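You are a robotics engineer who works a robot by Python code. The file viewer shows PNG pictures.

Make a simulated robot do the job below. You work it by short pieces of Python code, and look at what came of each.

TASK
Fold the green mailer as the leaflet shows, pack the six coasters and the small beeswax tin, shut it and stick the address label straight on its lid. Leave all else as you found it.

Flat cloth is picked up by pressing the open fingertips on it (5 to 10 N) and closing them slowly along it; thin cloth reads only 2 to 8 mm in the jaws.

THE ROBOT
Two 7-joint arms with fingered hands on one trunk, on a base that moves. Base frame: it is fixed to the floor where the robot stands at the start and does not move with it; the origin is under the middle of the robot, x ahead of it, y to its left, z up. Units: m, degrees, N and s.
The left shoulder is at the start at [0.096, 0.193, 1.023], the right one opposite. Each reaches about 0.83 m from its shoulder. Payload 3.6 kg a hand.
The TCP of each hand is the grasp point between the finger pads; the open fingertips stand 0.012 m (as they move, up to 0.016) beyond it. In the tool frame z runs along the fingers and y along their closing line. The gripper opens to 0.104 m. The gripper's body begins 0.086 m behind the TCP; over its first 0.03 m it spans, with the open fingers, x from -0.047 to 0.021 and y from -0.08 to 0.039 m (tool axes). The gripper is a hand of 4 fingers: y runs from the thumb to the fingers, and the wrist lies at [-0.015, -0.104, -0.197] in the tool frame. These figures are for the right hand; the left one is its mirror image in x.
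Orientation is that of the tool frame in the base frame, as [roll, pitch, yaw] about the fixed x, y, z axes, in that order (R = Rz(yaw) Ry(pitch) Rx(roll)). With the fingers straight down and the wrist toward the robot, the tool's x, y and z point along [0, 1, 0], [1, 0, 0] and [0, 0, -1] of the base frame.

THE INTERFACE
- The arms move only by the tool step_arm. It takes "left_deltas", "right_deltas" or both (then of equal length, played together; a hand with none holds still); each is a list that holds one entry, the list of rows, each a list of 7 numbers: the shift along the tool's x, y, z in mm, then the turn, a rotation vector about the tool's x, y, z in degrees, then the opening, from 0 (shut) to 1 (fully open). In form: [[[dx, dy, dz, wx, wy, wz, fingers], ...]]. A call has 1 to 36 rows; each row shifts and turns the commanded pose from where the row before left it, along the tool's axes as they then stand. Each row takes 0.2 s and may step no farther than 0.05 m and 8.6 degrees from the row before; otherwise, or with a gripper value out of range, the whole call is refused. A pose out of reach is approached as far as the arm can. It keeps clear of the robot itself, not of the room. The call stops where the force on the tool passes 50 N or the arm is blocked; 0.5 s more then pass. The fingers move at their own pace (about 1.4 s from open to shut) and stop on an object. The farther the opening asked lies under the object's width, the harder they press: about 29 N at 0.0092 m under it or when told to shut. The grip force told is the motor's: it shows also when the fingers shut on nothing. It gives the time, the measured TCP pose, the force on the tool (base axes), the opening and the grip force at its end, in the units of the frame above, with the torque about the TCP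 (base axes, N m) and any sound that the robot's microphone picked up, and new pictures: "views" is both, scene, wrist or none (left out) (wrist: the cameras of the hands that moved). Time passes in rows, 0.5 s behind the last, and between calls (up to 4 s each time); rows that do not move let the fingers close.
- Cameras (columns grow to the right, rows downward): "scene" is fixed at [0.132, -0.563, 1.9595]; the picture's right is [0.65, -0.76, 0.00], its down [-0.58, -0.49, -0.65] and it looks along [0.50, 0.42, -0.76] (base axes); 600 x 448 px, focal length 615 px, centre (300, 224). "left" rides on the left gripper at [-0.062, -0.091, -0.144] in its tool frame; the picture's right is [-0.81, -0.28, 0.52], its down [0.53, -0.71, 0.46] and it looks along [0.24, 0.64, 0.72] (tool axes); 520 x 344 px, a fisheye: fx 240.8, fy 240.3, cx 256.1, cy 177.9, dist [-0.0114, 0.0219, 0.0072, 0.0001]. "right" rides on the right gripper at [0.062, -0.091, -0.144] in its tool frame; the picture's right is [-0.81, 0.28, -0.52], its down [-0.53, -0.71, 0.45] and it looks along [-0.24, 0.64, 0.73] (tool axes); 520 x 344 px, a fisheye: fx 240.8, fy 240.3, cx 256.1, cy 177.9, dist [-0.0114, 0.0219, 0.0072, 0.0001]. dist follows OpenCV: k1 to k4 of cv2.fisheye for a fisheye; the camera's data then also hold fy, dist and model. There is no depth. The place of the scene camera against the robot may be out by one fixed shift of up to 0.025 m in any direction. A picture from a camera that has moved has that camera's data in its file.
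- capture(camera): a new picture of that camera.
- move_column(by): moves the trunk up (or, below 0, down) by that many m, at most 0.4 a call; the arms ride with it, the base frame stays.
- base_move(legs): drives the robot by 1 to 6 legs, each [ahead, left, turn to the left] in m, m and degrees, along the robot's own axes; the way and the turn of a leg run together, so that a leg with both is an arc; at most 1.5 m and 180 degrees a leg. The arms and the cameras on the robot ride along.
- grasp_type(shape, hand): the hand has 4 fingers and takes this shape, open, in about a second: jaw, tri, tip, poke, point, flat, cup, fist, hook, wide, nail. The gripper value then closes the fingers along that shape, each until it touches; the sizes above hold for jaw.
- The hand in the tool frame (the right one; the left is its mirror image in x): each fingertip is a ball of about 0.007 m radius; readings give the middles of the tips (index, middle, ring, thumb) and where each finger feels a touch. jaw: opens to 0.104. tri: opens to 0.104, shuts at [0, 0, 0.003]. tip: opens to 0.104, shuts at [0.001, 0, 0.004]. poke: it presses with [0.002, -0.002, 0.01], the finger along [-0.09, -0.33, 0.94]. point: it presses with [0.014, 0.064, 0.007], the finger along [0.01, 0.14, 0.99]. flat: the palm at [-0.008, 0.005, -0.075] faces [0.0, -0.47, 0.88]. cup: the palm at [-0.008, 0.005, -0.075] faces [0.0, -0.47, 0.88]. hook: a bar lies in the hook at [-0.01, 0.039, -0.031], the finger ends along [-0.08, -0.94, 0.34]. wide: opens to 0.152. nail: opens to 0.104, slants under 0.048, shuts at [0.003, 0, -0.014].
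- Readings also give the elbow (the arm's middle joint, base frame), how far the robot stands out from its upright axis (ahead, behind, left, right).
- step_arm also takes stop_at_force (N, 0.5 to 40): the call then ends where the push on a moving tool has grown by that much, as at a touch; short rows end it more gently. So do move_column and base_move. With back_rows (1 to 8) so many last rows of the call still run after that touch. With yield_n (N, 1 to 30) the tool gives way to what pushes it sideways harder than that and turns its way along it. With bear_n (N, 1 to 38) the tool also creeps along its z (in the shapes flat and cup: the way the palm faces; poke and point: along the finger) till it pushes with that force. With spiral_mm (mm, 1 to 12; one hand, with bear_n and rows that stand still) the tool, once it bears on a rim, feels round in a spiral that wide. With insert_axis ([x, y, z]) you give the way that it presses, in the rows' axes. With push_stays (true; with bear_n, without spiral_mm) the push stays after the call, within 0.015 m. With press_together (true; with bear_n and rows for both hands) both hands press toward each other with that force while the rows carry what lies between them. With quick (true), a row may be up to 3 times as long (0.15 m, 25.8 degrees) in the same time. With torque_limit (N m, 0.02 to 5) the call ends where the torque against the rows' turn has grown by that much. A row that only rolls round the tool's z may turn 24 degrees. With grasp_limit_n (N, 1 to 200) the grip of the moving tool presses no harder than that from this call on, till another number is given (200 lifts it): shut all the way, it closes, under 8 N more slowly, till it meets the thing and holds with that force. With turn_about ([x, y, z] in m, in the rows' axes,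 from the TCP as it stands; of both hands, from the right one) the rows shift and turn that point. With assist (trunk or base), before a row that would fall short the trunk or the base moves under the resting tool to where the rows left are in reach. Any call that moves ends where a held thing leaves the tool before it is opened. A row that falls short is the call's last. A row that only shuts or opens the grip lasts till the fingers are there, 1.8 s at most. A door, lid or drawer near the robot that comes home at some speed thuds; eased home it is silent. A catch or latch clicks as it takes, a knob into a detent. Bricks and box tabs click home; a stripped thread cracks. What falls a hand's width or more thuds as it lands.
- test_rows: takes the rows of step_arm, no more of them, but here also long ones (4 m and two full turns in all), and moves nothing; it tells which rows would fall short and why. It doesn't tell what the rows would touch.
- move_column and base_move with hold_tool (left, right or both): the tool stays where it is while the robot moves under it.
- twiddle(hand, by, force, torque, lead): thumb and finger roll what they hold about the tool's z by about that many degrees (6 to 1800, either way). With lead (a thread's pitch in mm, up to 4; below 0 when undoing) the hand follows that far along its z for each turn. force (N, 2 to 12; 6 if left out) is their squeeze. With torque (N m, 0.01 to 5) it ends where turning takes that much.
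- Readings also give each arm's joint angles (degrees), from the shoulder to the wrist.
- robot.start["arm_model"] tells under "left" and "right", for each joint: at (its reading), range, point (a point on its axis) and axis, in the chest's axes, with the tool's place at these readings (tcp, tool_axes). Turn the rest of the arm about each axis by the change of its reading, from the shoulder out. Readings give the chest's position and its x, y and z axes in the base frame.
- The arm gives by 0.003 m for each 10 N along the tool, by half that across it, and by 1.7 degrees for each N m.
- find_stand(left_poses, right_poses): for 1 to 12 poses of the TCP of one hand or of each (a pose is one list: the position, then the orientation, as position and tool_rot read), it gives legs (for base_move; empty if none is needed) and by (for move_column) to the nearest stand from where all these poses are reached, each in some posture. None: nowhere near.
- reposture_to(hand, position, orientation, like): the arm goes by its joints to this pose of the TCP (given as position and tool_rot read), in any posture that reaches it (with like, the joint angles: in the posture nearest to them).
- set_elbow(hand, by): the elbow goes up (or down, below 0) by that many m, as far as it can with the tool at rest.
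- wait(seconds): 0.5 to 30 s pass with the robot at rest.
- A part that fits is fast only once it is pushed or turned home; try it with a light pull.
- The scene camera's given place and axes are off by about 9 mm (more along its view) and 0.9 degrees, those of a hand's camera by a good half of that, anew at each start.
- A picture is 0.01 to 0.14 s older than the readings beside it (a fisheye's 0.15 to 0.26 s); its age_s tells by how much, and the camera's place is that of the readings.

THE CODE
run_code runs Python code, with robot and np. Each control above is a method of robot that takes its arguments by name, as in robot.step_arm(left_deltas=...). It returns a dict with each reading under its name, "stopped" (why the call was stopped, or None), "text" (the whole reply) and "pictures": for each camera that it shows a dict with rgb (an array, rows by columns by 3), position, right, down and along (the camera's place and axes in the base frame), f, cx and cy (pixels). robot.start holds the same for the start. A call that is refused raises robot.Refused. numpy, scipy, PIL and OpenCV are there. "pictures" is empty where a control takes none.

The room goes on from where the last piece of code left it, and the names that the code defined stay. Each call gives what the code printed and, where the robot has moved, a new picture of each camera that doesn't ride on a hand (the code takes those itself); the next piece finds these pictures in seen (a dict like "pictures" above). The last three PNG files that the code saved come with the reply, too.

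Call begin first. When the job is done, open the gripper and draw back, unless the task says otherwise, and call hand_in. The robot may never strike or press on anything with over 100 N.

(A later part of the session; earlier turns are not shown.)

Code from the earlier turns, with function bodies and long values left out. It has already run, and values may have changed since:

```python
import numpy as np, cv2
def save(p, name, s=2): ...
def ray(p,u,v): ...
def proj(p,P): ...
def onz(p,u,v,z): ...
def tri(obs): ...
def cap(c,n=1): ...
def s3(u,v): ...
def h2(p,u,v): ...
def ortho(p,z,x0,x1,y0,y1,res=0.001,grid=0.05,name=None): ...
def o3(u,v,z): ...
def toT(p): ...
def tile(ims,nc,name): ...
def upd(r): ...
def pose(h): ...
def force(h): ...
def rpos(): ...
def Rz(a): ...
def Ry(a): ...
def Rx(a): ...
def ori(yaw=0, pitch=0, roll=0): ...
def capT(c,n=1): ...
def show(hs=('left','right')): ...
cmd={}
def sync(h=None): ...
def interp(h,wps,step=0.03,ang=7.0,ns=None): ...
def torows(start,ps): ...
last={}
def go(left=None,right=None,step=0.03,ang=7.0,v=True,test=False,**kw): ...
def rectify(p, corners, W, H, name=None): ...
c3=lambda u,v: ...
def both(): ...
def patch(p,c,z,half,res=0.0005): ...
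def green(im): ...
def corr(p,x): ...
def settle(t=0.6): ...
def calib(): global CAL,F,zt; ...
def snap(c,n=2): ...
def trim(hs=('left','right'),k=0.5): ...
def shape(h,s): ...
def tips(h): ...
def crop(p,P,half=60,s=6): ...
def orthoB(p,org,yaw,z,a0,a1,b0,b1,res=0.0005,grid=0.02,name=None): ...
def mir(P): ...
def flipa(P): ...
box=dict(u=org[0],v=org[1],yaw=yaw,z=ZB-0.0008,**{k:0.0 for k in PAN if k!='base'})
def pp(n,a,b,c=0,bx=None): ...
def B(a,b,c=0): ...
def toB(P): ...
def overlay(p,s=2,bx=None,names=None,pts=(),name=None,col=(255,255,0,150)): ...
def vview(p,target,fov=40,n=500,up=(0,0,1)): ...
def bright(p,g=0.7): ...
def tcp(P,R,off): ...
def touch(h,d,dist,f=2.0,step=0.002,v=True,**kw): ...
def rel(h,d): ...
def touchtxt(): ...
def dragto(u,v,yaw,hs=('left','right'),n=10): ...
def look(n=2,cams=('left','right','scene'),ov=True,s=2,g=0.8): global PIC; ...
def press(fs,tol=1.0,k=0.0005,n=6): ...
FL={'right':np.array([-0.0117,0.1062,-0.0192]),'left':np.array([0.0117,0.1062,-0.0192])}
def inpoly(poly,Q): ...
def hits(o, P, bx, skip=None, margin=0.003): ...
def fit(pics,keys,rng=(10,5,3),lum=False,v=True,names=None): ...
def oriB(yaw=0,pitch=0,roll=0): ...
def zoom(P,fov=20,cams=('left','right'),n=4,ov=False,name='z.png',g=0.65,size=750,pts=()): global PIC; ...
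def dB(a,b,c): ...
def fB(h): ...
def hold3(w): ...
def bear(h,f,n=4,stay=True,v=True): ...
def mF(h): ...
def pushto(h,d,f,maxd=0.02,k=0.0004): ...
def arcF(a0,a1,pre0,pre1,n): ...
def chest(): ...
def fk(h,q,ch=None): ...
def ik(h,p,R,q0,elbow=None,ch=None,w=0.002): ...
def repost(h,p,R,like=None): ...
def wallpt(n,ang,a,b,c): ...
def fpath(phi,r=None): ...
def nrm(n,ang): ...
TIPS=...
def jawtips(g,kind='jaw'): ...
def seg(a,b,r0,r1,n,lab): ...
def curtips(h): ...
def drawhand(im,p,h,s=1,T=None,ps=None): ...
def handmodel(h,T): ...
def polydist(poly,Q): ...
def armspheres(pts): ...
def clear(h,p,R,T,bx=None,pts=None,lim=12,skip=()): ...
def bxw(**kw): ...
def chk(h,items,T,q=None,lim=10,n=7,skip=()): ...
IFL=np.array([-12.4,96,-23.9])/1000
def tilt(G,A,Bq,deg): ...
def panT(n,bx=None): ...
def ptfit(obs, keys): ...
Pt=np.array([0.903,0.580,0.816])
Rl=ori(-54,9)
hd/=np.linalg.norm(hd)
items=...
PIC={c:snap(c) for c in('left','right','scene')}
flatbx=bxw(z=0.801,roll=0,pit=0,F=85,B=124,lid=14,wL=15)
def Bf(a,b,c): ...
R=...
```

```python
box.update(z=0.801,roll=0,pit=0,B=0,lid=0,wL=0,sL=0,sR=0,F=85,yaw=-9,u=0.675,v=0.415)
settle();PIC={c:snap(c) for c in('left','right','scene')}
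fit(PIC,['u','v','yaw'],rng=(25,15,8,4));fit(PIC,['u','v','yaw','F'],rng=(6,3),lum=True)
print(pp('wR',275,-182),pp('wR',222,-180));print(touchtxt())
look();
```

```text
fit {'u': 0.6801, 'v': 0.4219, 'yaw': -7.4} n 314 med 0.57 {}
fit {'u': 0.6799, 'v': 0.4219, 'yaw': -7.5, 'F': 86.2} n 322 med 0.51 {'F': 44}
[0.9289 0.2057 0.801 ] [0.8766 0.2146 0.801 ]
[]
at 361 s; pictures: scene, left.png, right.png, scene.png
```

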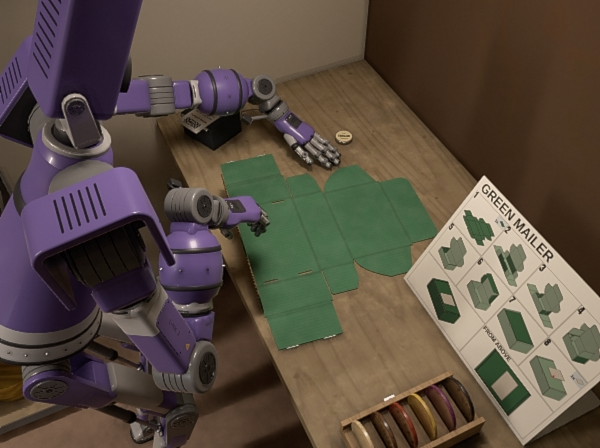

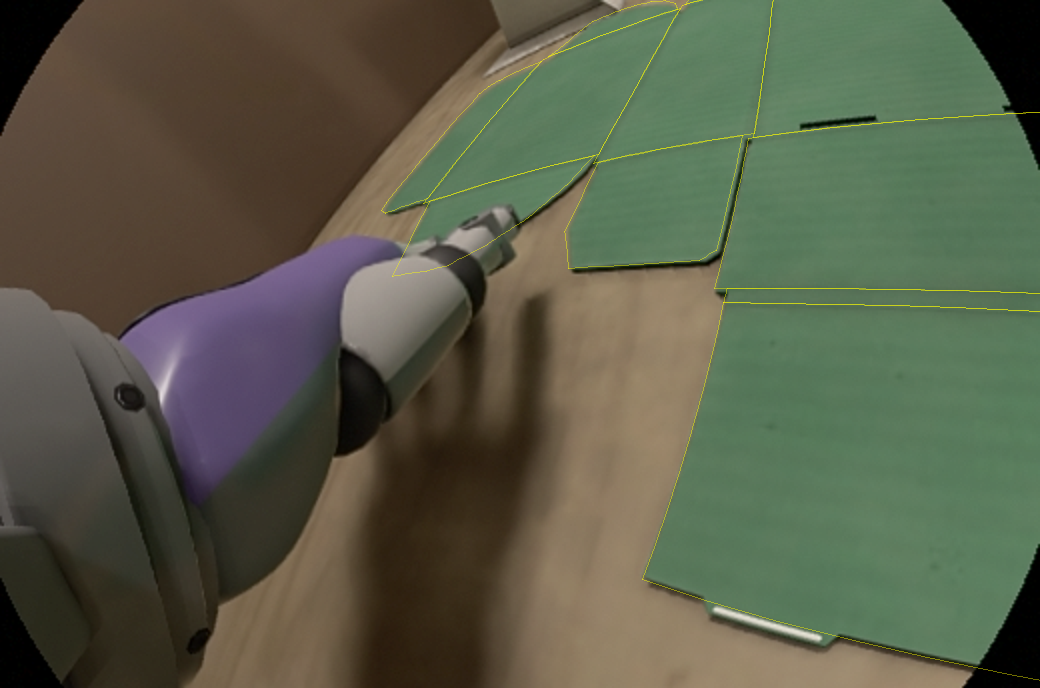

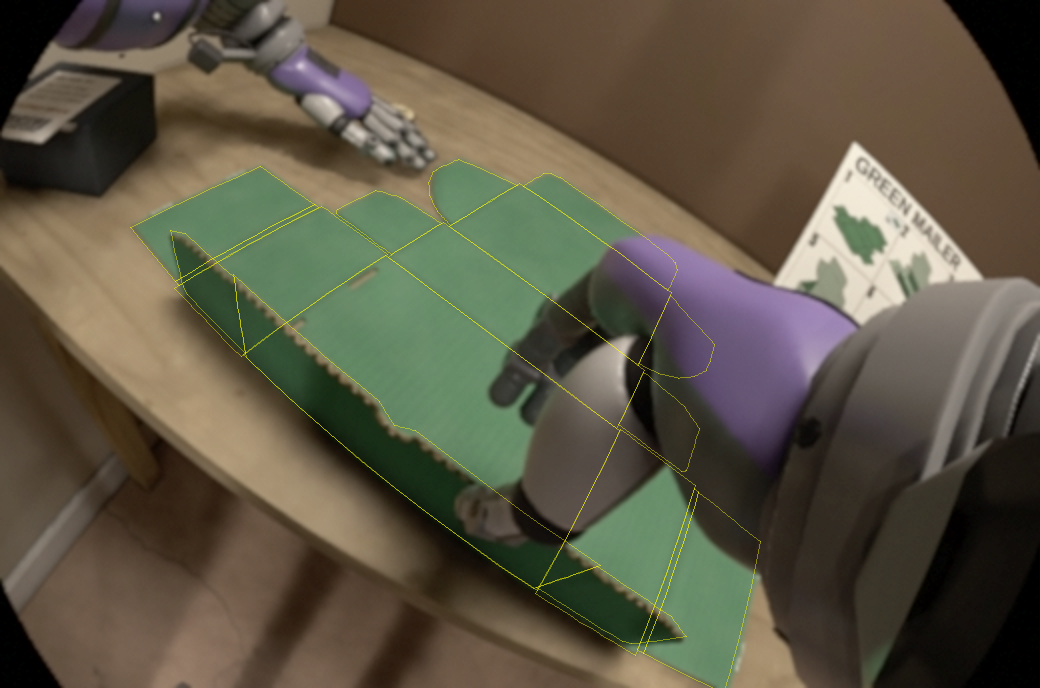

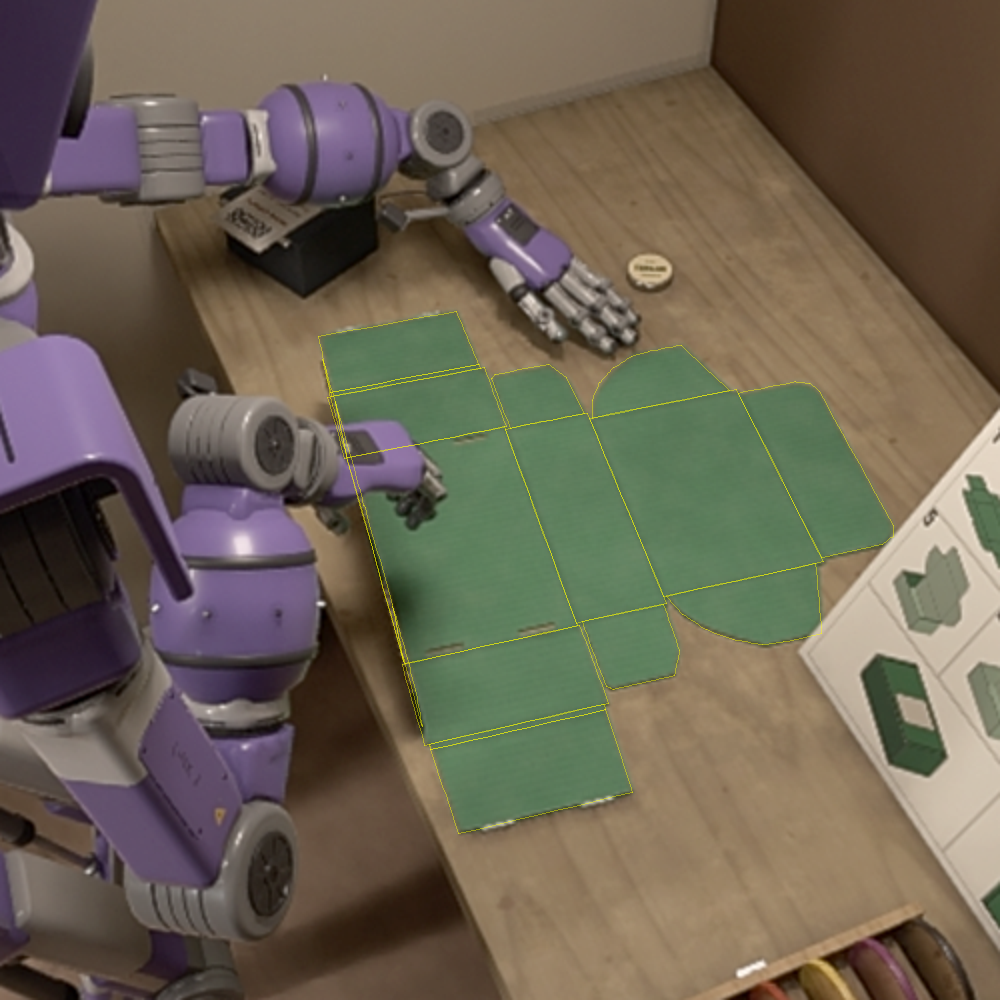

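```python
go(left=[items[1][1:3],(items[0][1]+[0,0.01,0.02],items[0][2])],v=False)
Rr=oriB(6.5,4)
go(right=[(pp('F',-185,-45,0),Rr,0.4)],v=False);trim(['right'])
go(right=[(pp('F',-130,-45,0),Rr)],step=0.02,v=False)
go(right=[(None,None,0.0)],grasp_limit_n=29,v=False);settle();print(touchtxt())
p,R=cmd['right']
R1=ori(6.5,4)
go(right=[(p+[-0.0,0.0,0.008],R,None,3),(np.array([0.593,0.383,0.868]),R1,None,6)],v=False)
G0=(cmd['right'][0].copy(),cmd['right'][1].copy())
go(right=[(np.array([0.597,0.378,0.912]),Rx(14)@ori(6.5,0),None,8)])
box.update(u=0.6725,v=0.434,z=0.851,yaw=0,roll=7.8,pit=7.6,F=73,B=2,lid=1)
settle();PIC={c:snap(c) for c in('left','right','scene')}
fit(PIC,['u','v','z','yaw','roll','pit'],rng=(30,20,10,5))
fit(PIC,['u','v','z','yaw','roll','pit','F','B','lid','sL','sR'],rng=(10,5,3),lum=True)
print(pp('wR',275,-182),pp('wL',240,182),pp('tuck',383,-87))
look(cams=('left','scene'));
```

```text
['right_touch: [[0.0064, -0.0014, 0.0041], [-0.0093, -0.0026, 0.0031], [-0.027, -0.005, 0.0003], [0.0, -0.0035, 0.0022]]']
right p [0.5974 0.3758 0.9105] z [-0.    0.24 -0.97] y [0.99 0.11 0.03] F [ 0.1 -0.8 -0.3] w 0.0 gf 29.4 elb [0.38 0.09 0.93] q [ 29  21 -46 144   1 -96  52]
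  err right [ 0.3628 -2.2452 -1.5   ] 0.2
fit {'u': 0.6731, 'v': 0.4257, 'z': 0.8496, 'yaw': -3.0, 'roll': 7.3, 'pit': 7.9} n 316 med 0.33 {}
fit {'u': 0.6733, 'v': 0.4263, 'z': 0.8477, 'yaw': -3.0, 'roll': 7.2, 'pit': 7.6, 'F': 74.0, 'B': 3.0, 'lid': -0.5, 'sL': 1.0, 'sR': 1.3} n 334 med 0.29 {'F': 40, 'B': 3, 'lid': 6, 'sL': 12, 'sR': 14}
[0.9338 0.2304 0.7979] [0.9243 0.5927 0.8463] [1.0478 0.3181 0.8   ]
at 373 s; pictures: scene, left.png, scene.png
```

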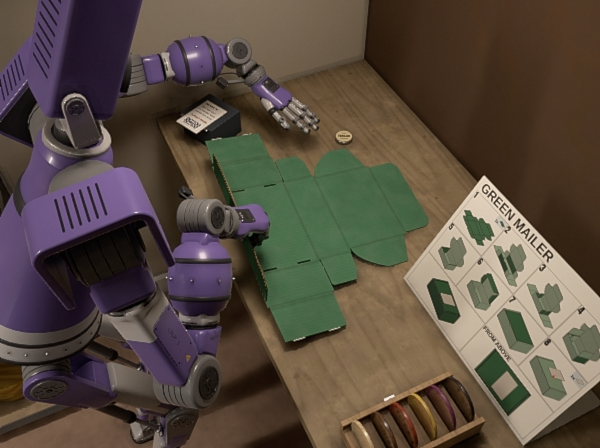

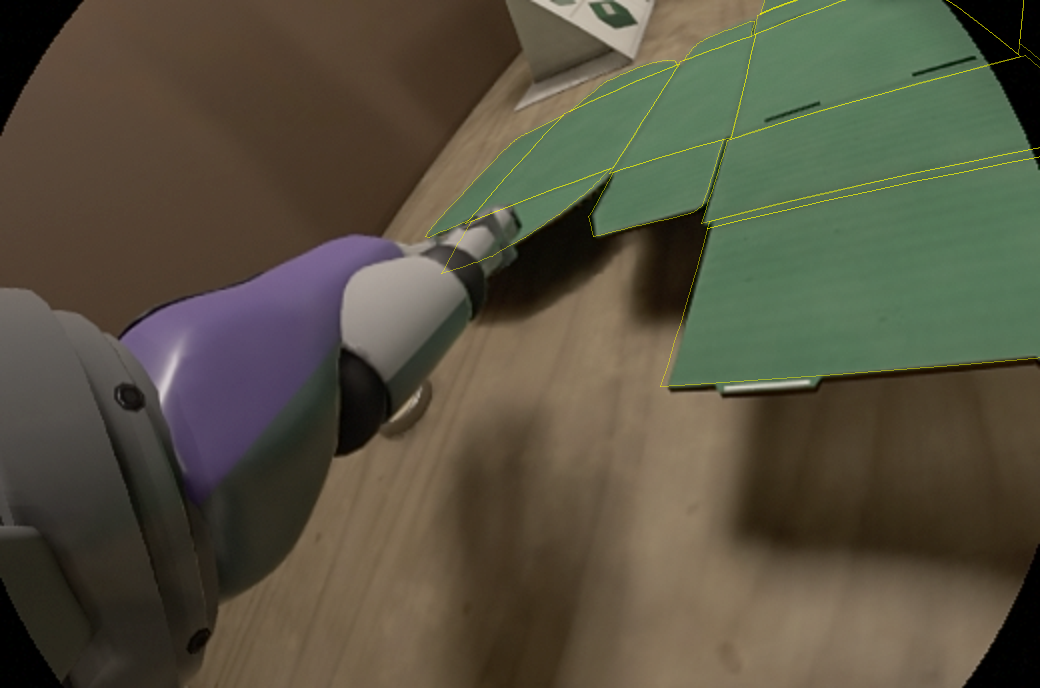

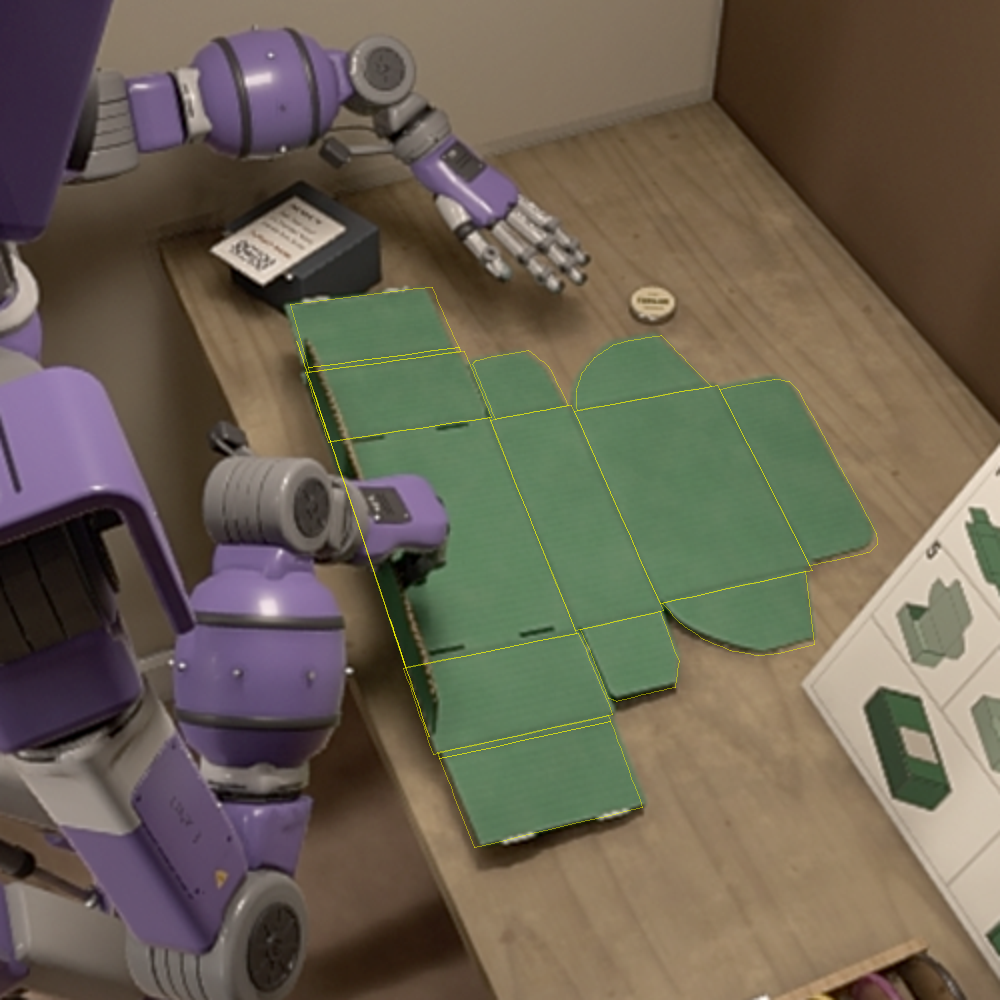

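```python
p,R=cmd['right'];go(right=[(p+[0,-0.002,0.0],Rz(3.5)@R,None,4)],v=False)
Rl=ori(-54,9);Pt=np.array([0.900,0.578,0.816])
items=[(k,tcp(P,Rl,IFL),Rl,box) for k,P in enumerate([Pt-hd*0.058+[0,0.008,0.06],Pt-hd*0.055+[0,0.006,0.008],Pt-hd*0.03+[0,0,0.002],Pt])]
go(left=[items[0][1:3]],v=False);trim(['left'])
go(left=[it[1:3] for it in items[1:]],step=0.008,stop_at_force=5)
print(touchtxt())
R2=ori(-54,14);R3=ori(-56,25)
W=[(tcp([0.899,0.574,0.84],R2,IFL),R2),(tcp([0.892,0.563,0.872],R3,IFL),R3)]
chk('left',[(k,*w,box) for k,w in enumerate(W)],TIPS['flat'],lim=20,skip=('wL','lid'))
```

```text
left p [0.8575 0.659  0.7792] z [ 0.09 -0.13 -0.99] y [ 0.58 -0.8   0.15] F [0.2 0.2 0. ] w 0.0 gf 0.0 elb [0.52 0.75 1.05] q [ 65  37 -41  47  99 -55 -76]
  err left [1.0118 0.0691 1.8235] 0.1
['right_touch: [[0.0064, -0.0011, 0.0036], [-0.0112, -0.0032, 0.0017], [-0.0258, -0.0051, -0.0009], [-0.0016, -0.0053, 0.0019]]']
0 ikerr 0 [ 62  38 -38  50 103 -55 -78] elb [0.51 0.75 1.04] eBL/thumb:6 eBL/thumbtip:9 iL/cam:19
1 ikerr 0 [ 59  36 -30  49 111 -58 -89] elb [0.5  0.75 1.03] iL/cam:9 eBL/thumb:11 eBL/thumbtip:16
at 380 s; pictures: scene
```

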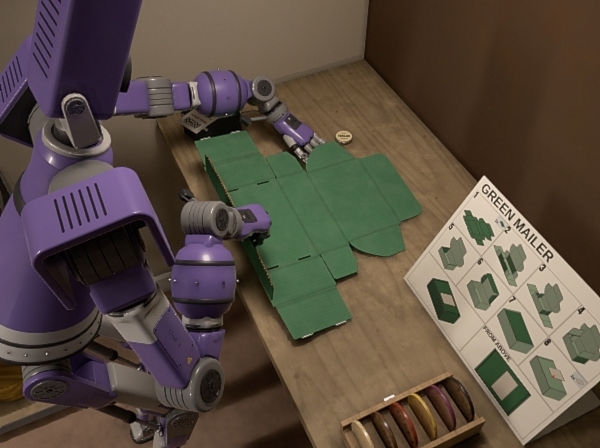

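```python
p,R=cmd['right']
go(left=[(*W[0],None,6),(*W[1],None,8)],right=[(np.array([0.595,0.384,0.89]),Rx(-3)@R,None,6),(np.array([0.594,0.390,0.868]),Rx(-7)@Ry(-6)@R,None,8)])
touch('right',[0,0,-1],0.02,2.5)
box.update(roll=2,pit=-8,z=0.815,B=4,F=85,lid=2,wL=6,v=0.43,yaw=0)
settle();PIC={c:snap(c) for c in('left','right','scene')}
fit(PIC,['u','v','z','yaw','roll','pit','B'],rng=(25,15,8))
fit(PIC,['u','v','z','yaw','roll','pit','F','B','lid','wL'],rng=(10,5,3),lum=True)
look(cams=('right','scene'));print(touchtxt())
```

```text
left p [0.8585 0.6343 0.8118] z [ 0.24 -0.35 -0.91] y [ 0.51 -0.75  0.42] F [-0.1  0.8 -0.4] w 0.0961 gf 0.3 elb [0.5  0.74 1.03] q [ 59  36 -30  49 111 -58 -88]
right p [0.5947 0.3894 0.8682] z [ 0.09  0.12 -0.99] y [0.98 0.18 0.11] F [-0.5 -1.2  1.2] w 0.0 gf 29.0 elb [0.37 0.09 0.93] q [ 27  22 -56 138 -13 -89  50]
  err left [-0.8239  0.615   2.0321] 0.1
right p [0.593  0.3879 0.8566] z [ 0.09  0.12 -0.99] y [0.98 0.19 0.11] F [-0.2 -1.7  0.3] w 0.0 gf 29.1 elb [0.36 0.09 0.93] q [ 26  23 -56 136 -13 -86  50]
STOPPED stopped in row 8 (right hand): the force on the tool changed by as much as was asked; the commanded pose now lies on the row's line, as far along as the tool got
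fit {'u': 0.6713, 'v': 0.4379, 'z': 0.8274, 'yaw': 2.5, 'roll': 1.3, 'pit': -17.9, 'B': 0.2} n 283 med 0.61 {'B': 0}
fit {'u': 0.6714, 'v': 0.4378, 'z': 0.8273, 'yaw': 2.5, 'roll': 1.3, 'pit': -17.9, 'F': 79.4, 'B': 0.4, 'lid': 1.7, 'wL': 5.5} n 299 med 0.57 {'F': 20, 'B': 1, 'lid': 7, 'wL': 26}
['left_touch: [[-0.0144, 0.0487, -0.0742], -, -, -]', 'right_touch: [[0.006, -0.0009, 0.0034], [-0.0094, -0.0029, 0.0028], [-0.0278, -0.0059, 0.0007], [-0.0012, -0.0053, 0.0019]]']
at 386 s; pictures: scene, right.png, scene.png
```

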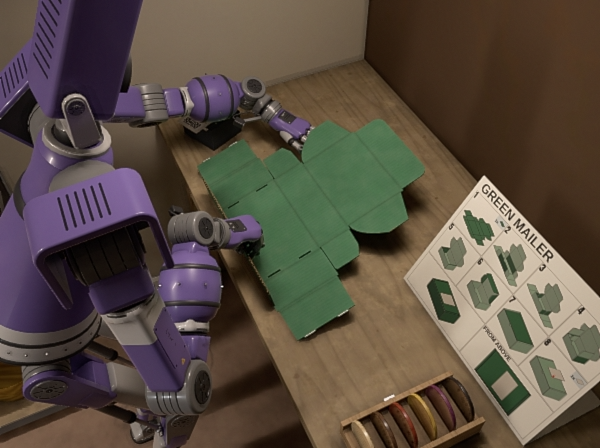

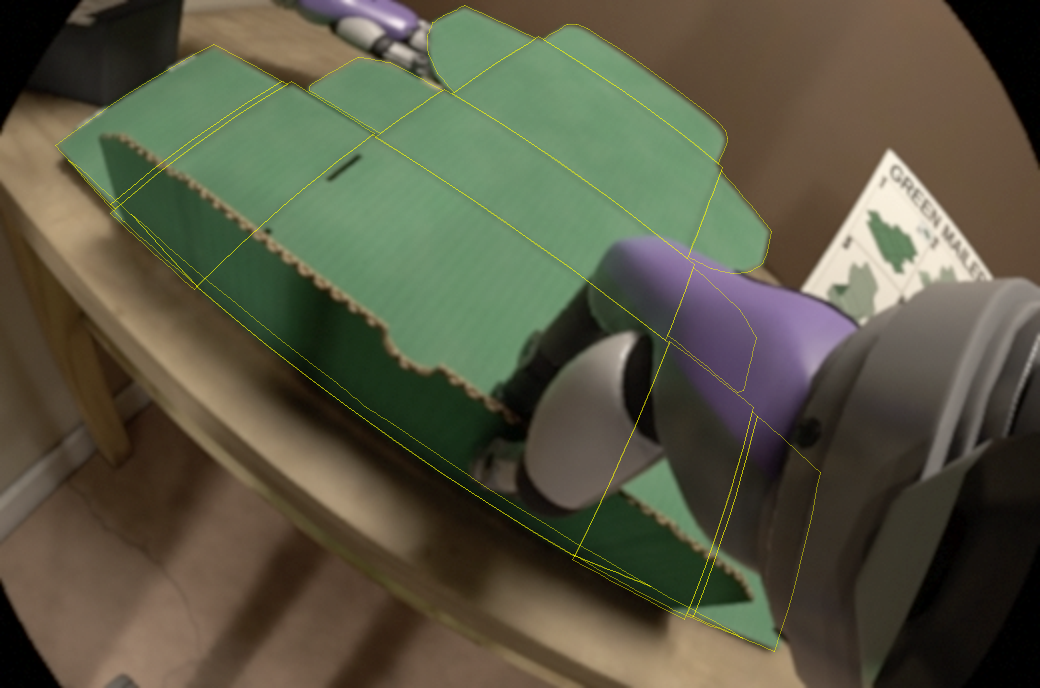

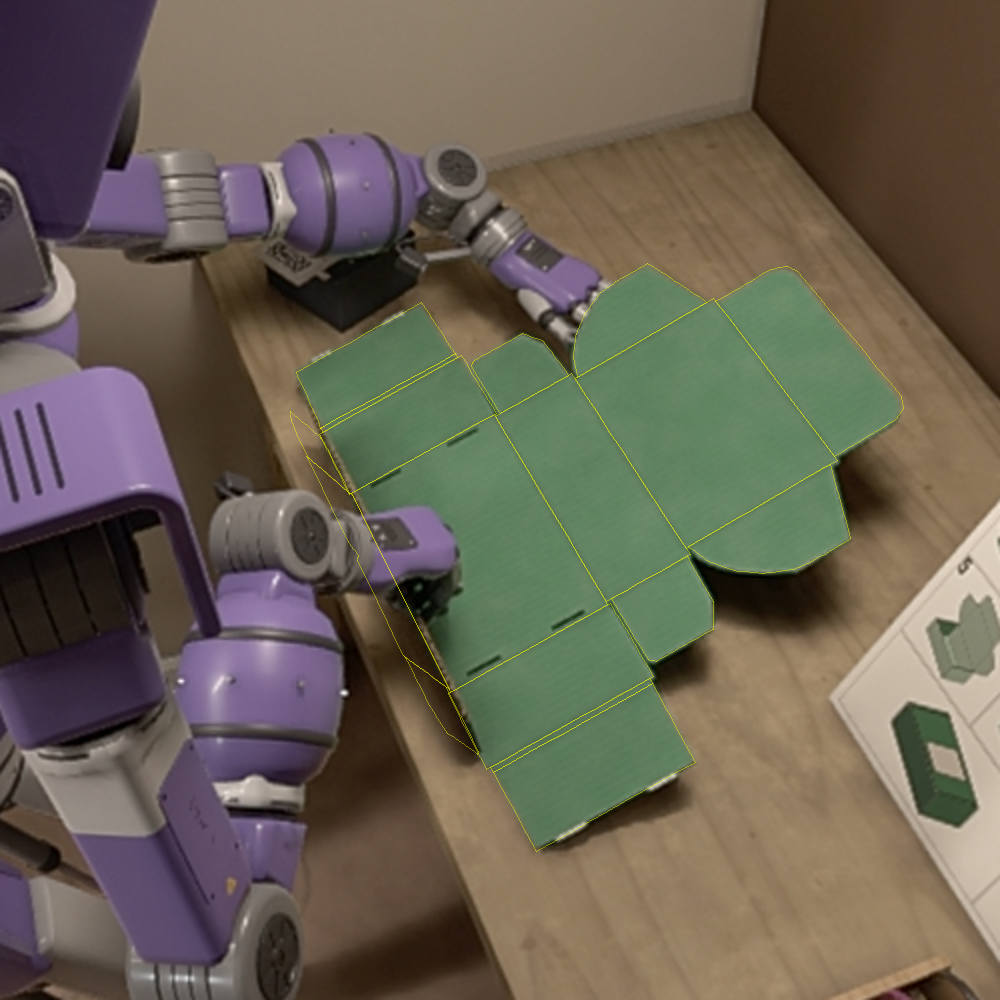

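```python
G=(cmd['right'][0].copy(),cmd['right'][1].copy())
go(right=[tilt(G,B(-76,100),B(-76,-100),d) for d in (4,8,11)],v=True)
go(right=[(None,None,0.3)],v=False,grasp_limit_n=200)
p,R=cmd['right'];go(right=[(p-R[:,2]*0.045,None),(np.array([0.62,0.33,0.96]),ori(40,5))])
box['F']=86
settle();PIC={c:snap(c) for c in('left','right','scene')}
fit(PIC,['u','v','z','yaw','roll','pit','F','B','lid','wL'],rng=(15,8,4,3),lum=True)
look(cams=('scene',));print(touchtxt())
```

```text
right p [0.5833 0.3863 0.8546] z [ 0.27  0.13 -0.95] y [0.94 0.18 0.29] F [-0.3 -1.   1.6] w 0.0 gf 29.5 elb [0.33 0.07 0.93] q [ 20  27 -62 136 -31 -76  55]
right p [0.5731 0.382  0.8912] z [ 0.27  0.13 -0.95] y [0.94 0.18 0.29] F [1.3 0.  0. ] w 0.0288 gf 0.1 elb [0.33 0.08 0.93] q [ 21  26 -62 144 -30 -83  51]
  err right [-46.9336  52.0457 -68.8   ] 30.9
fit {'u': 0.6652, 'v': 0.4387, 'z': 0.8358, 'yaw': 4.0, 'roll': 5.2, 'pit': -12.5, 'F': 87.7, 'B': -2.2, 'lid': 4.3, 'wL': 7.4} n 332 med 0.52 {'F': 33, 'B': 7, 'lid': 12, 'wL': 27}
['left_touch: [[-0.0128, 0.0429, -0.0795], -, -, -]']
at 391 s; pictures: scene, scene.png
```

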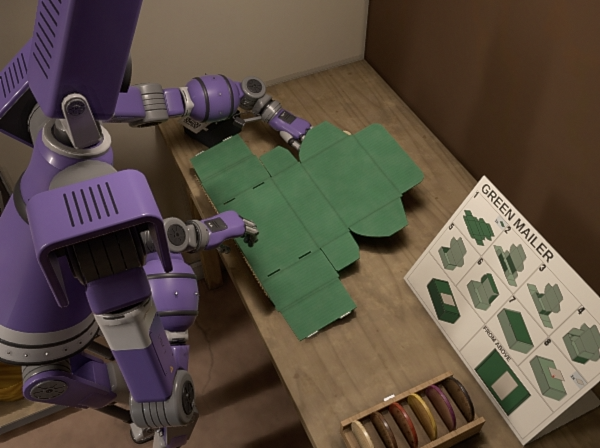

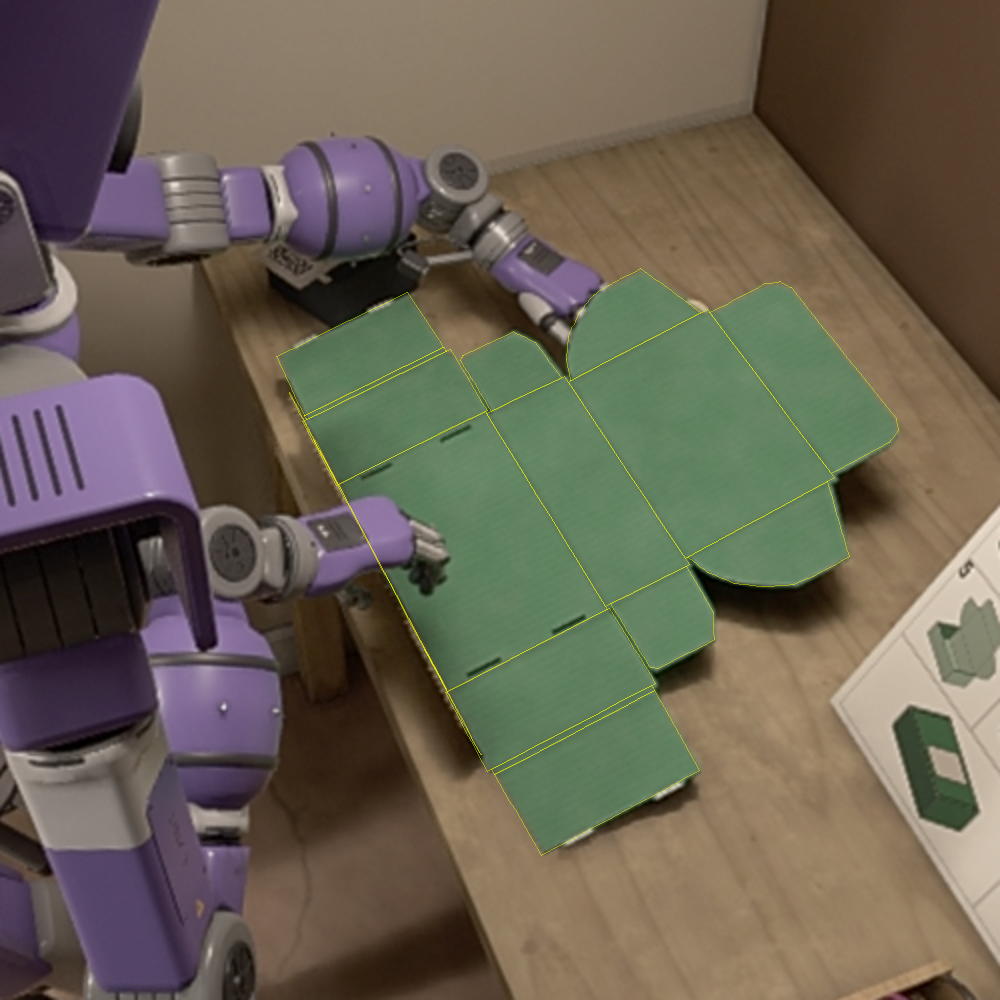

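```python
print([l for l in last['r']['text'].split('\n') if 'short' in l or 'row' in l])
sync('right')
_go=go
def go(left=None,right=None,**kw):
    r=_go(left=left,right=right,**kw)
    if not kw.get('test'):
        L=[l for l in r['text'].split('\n') if 'short' in l or 'sound' in l or 'heard' in l]
        if L: print('!!',L)
        for h,w in(('left',left),('right',right)):
            if w is not None and np.linalg.norm(pose(h)[0]-cmd[h][0])>0.014: print('!! resync',h);sync(h)
    return r
look(cams=('right','left'));print(clear('right',*pose('right'),curtips('right'),box,lim=15))
```

```text
['right hand out of reach, approached as far as the arm can: row 2 (row 2: joint 4 at its end (1 is at the shoulder); short by 0.004 m and 0.0 degrees)']
[(11, 'F', 'indextip'), (11, 'F', 'middletip'), (15, 'F', 'index')]
at 392 s; pictures: scene, right.png, left.png
```

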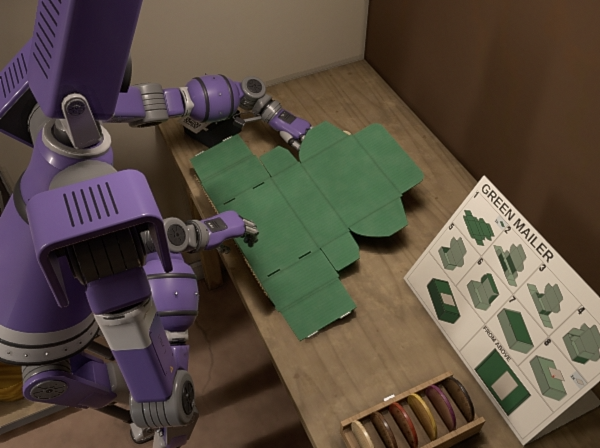

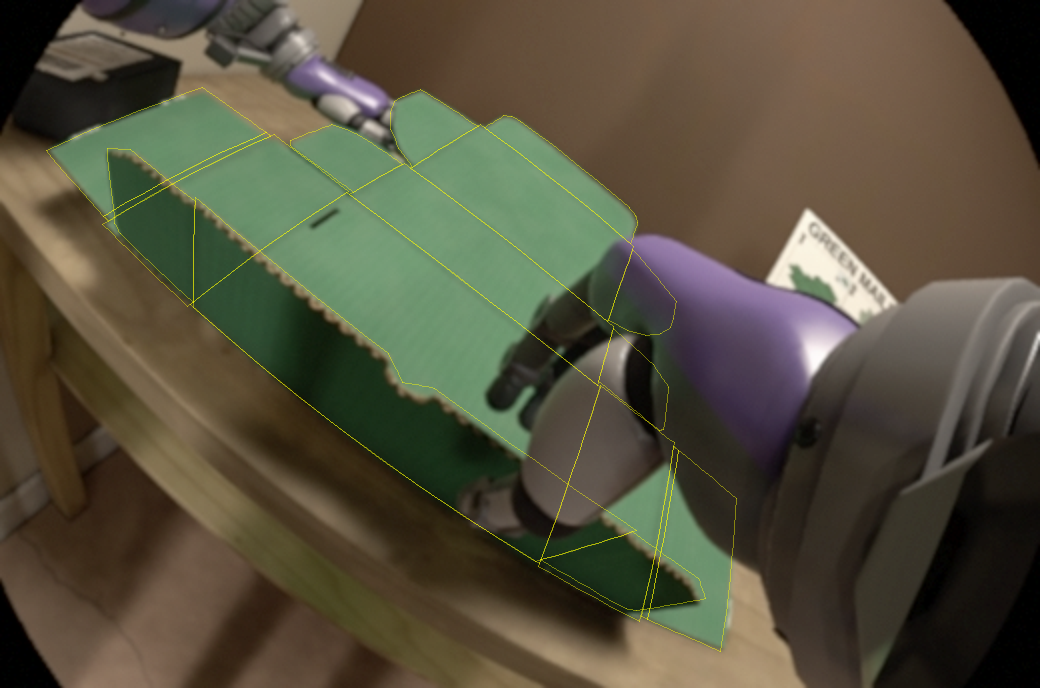

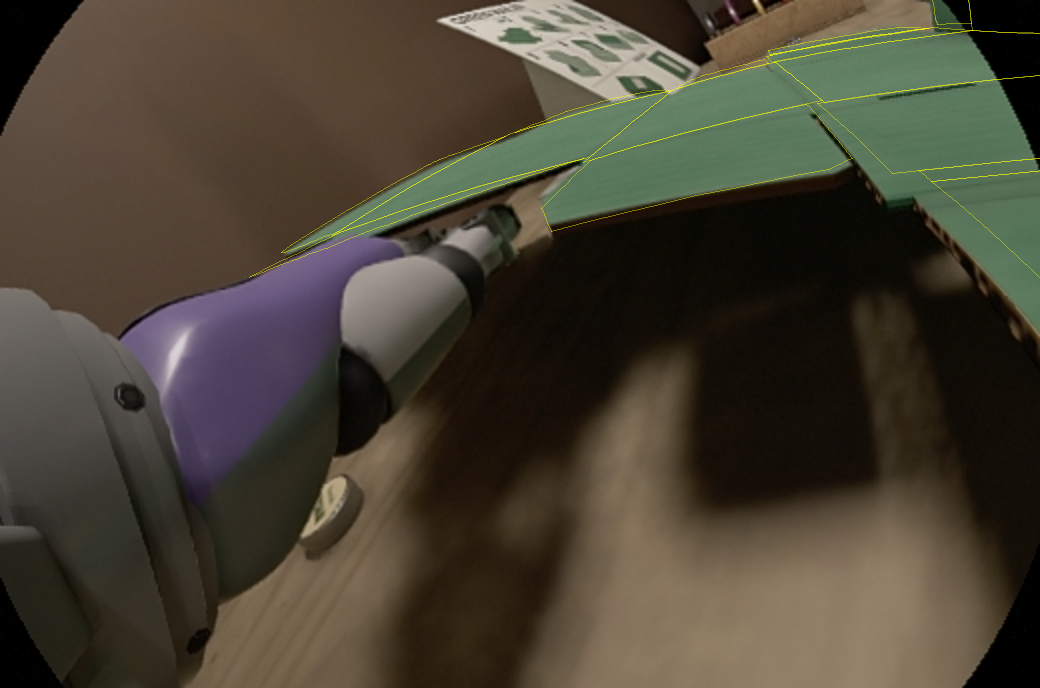

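```python
p,R=cmd['right']
W=[(p+[-0.003,0.005,0.012],ori(10,5,0)),(p+[0.0,0.008,0.03],ori(10,0,-3)),(p+[0.05,0.0,0.05],ori(25,0,0)),(np.array([0.66,0.27,0.93]),ori(80,3))]
chk('right',[(k,*w,box) for k,w in enumerate(W)],jawtips(0.28),lim=15)
r=go(right=W,test=True)
if 'every row' in r['text']:
    go(right=W);shape('right','flat');trim(['right'])
    settle();PIC={c:snap(c) for c in('left','right','scene')}
    fit(PIC,['u','v','z','yaw','roll','pit','F','B','lid','wL'],rng=(15,8,4,3),lum=True)
    look(cams=('right','scene',));print(touchtxt())
```

```text
0 ikerr 9 [  29   13  -60  141  -22 -107   42] elb [0.38 0.14 0.92] F/indextip:10 F/middletip:11
1 ikerr 3 [  24    0  -51  141  -27 -112   24] elb [0.35 0.21 0.91] 
2 ikerr 0 [  31    2  -35  140   -1 -109   11] elb [0.4  0.2  0.92] 
3 ikerr 0 [  38   14   -2  121   59 -111  -45] elb [0.43 0.12 0.94] 
every row is in reach
right fingertips at the last pose, as now bent (base frame): [[0.721, -0.005, 0.928], [0.735, -0.016, 0.928], [0.749, -0.025, 0.932], [0.7, -0.047, 0.926]]
right p [0.6597 0.272  0.9322] z [ 0.02  0.06 -1.  ] y [0.17 0.98 0.06] F [0.6 0.4 0.2] w 0.0288 gf 0.2 elb [0.44 0.01 0.99] q [ 42  36 -18 121  73 -89 -36]
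  err right [-0.2831  1.9678  2.2   ] 0.8
fit {'u': 0.6649, 'v': 0.4365, 'z': 0.8346, 'yaw': 4.1, 'roll': 5.0, 'pit': -13.5, 'F': 88.2, 'B': -2.9, 'lid': 4.0, 'wL': 6.1} n 330 med 0.5 {'F': 48, 'B': 7, 'lid': 9, 'wL': 25}
['left_touch: [[-0.0142, 0.0426, -0.0801], -, -, -]']
at 397 s; pictures: scene, right.png, scene.png
```

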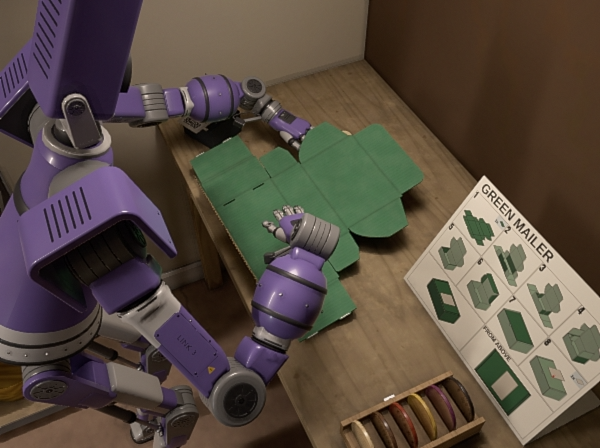

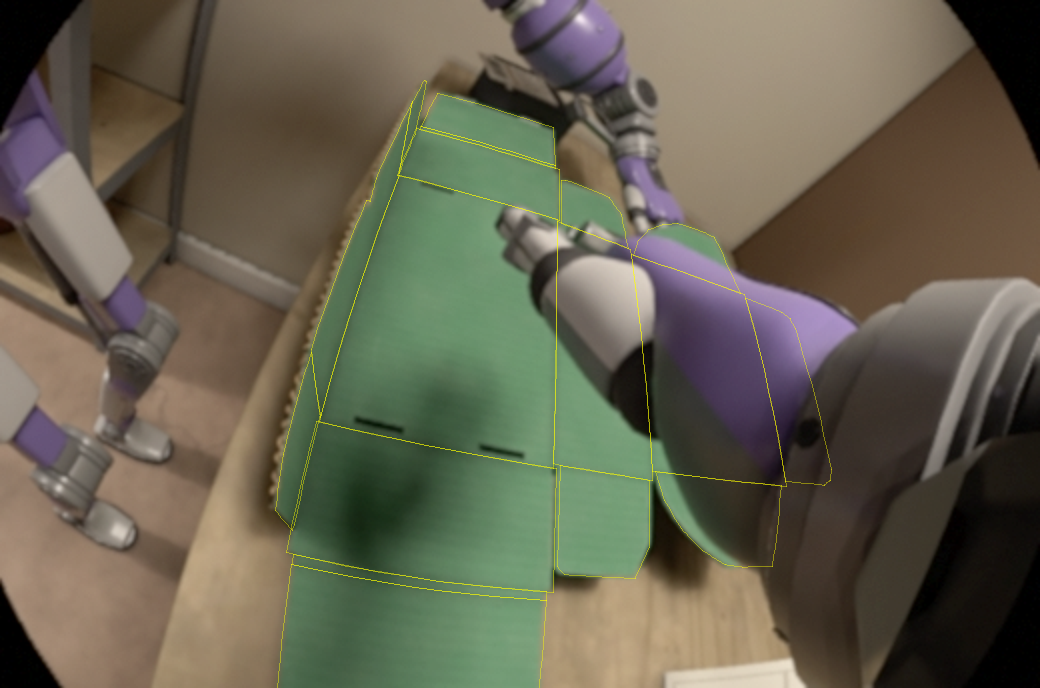

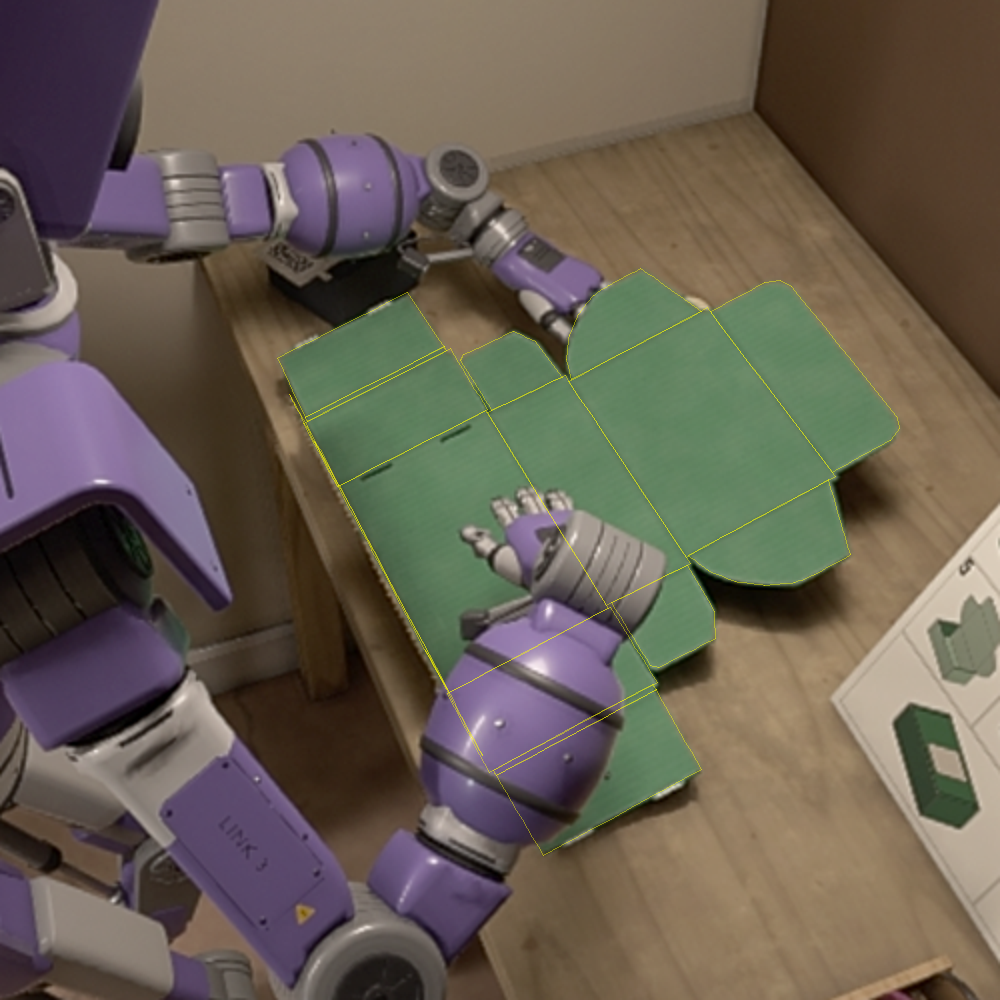

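```python
flatbx=bxw(z=0.801,roll=0,pit=0,F=86,B=30,lid=6,wL=10,u=box['u']+0.003,sL=0,sR=0)
Rr=ori(91+box['yaw'],5)
W=[(tcp(Bf(-4,-65,h_),Rr,FL['right']),Rr) for h_ in(70,12)]
chk('right',[(0,*W[0],box),(1,*W[1],flatbx)],TIPS['flat'],lim=15)
go(right=W[:1]);trim(['right'])
go(right=W[1:],step=0.006);print(touchtxt())
box.update(flatbx)
settle();PIC={c:snap(c) for c in('left','right','scene')}
fit(PIC,['u','v','yaw','B','lid'],rng=(20,12,6))
fit(PIC,['u','v','z','yaw','roll','pit','F','B','lid','wL'],rng=(8,4,3),lum=True)
look();show()
```

```text
0 ikerr 0 [ 40  33 -23 104  76 -87 -63] elb [0.43 0.03 0.98] 
1 ikerr 0 [ 38  31 -25  95  74 -82 -71] elb [0.42 0.04 0.97] base/middletip:4 table/middletip:5 base/indextip:7 base/ringtip:8 base/middle:9 table/indextip:9 table/middle:10
right p [0.6669 0.2663 0.841 ] z [-0.01  0.09 -1.  ] y [-0.09  0.99  0.09] F [-0.9  0.   0.2] w 0.096 gf 0.0 elb [0.43 0.03 0.98] q [ 41  34 -25 103  77 -86 -63]
  err right [ 0.7715 -0.2567 -1.6171] 0.1
right p [0.6668 0.2662 0.7877] z [-0.    0.11 -0.99] y [-0.09  0.99  0.11] F [ 1.2 -2.7  6.8] w 0.096 gf 0.0 elb [0.43 0.04 0.97] q [ 38  32 -26  95  76 -80 -72]
  err right [ 0.6309 -0.4306  3.0829] 1.5
['left_touch: [[-0.0143, 0.041, -0.0785], -, -, [-0.0438, 0.058, -0.0538]]', 'right_touch: [-, [-0.0121, 0.1076, -0.0167], [-0.0343, 0.0989, -0.0209], -]']
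fit {'u': 0.6718, 'v': 0.4446, 'yaw': 4.0, 'B': 36.1, 'lid': -9.0} n 129 med 1.35 {'B': 0, 'lid': 4}
fit {'u': 0.6698, 'v': 0.4403, 'z': 0.8122, 'yaw': 4.2, 'roll': 2.1, 'pit': -8.1, 'F': 87.2, 'B': 18.0, 'lid': -1.5, 'wL': 13.2} n 269 med 0.43 {'F': 31, 'B': 1, 'lid': 7, 'wL': 22}
left p [0.8578 0.6347 0.8103] z [ 0.24 -0.35 -0.91] y [ 0.51 -0.75  0.42] F [ 0.3  1.8 -3.2] w 0.0004 gf 0.0 elb [0.5  0.75 1.03] q [ 59  36 -30  49 111 -58 -88]
right p [0.6669 0.2694 0.7875] z [-0.    0.11 -0.99] y [-0.09  0.99  0.11] F [0.8 0.4 6.4] w 0.096 gf 0.0 elb [0.42 0.04 0.97] q [ 38  32 -26  96  76 -80 -72]
at 402 s; pictures: scene, left.png, right.png, scene.png
```

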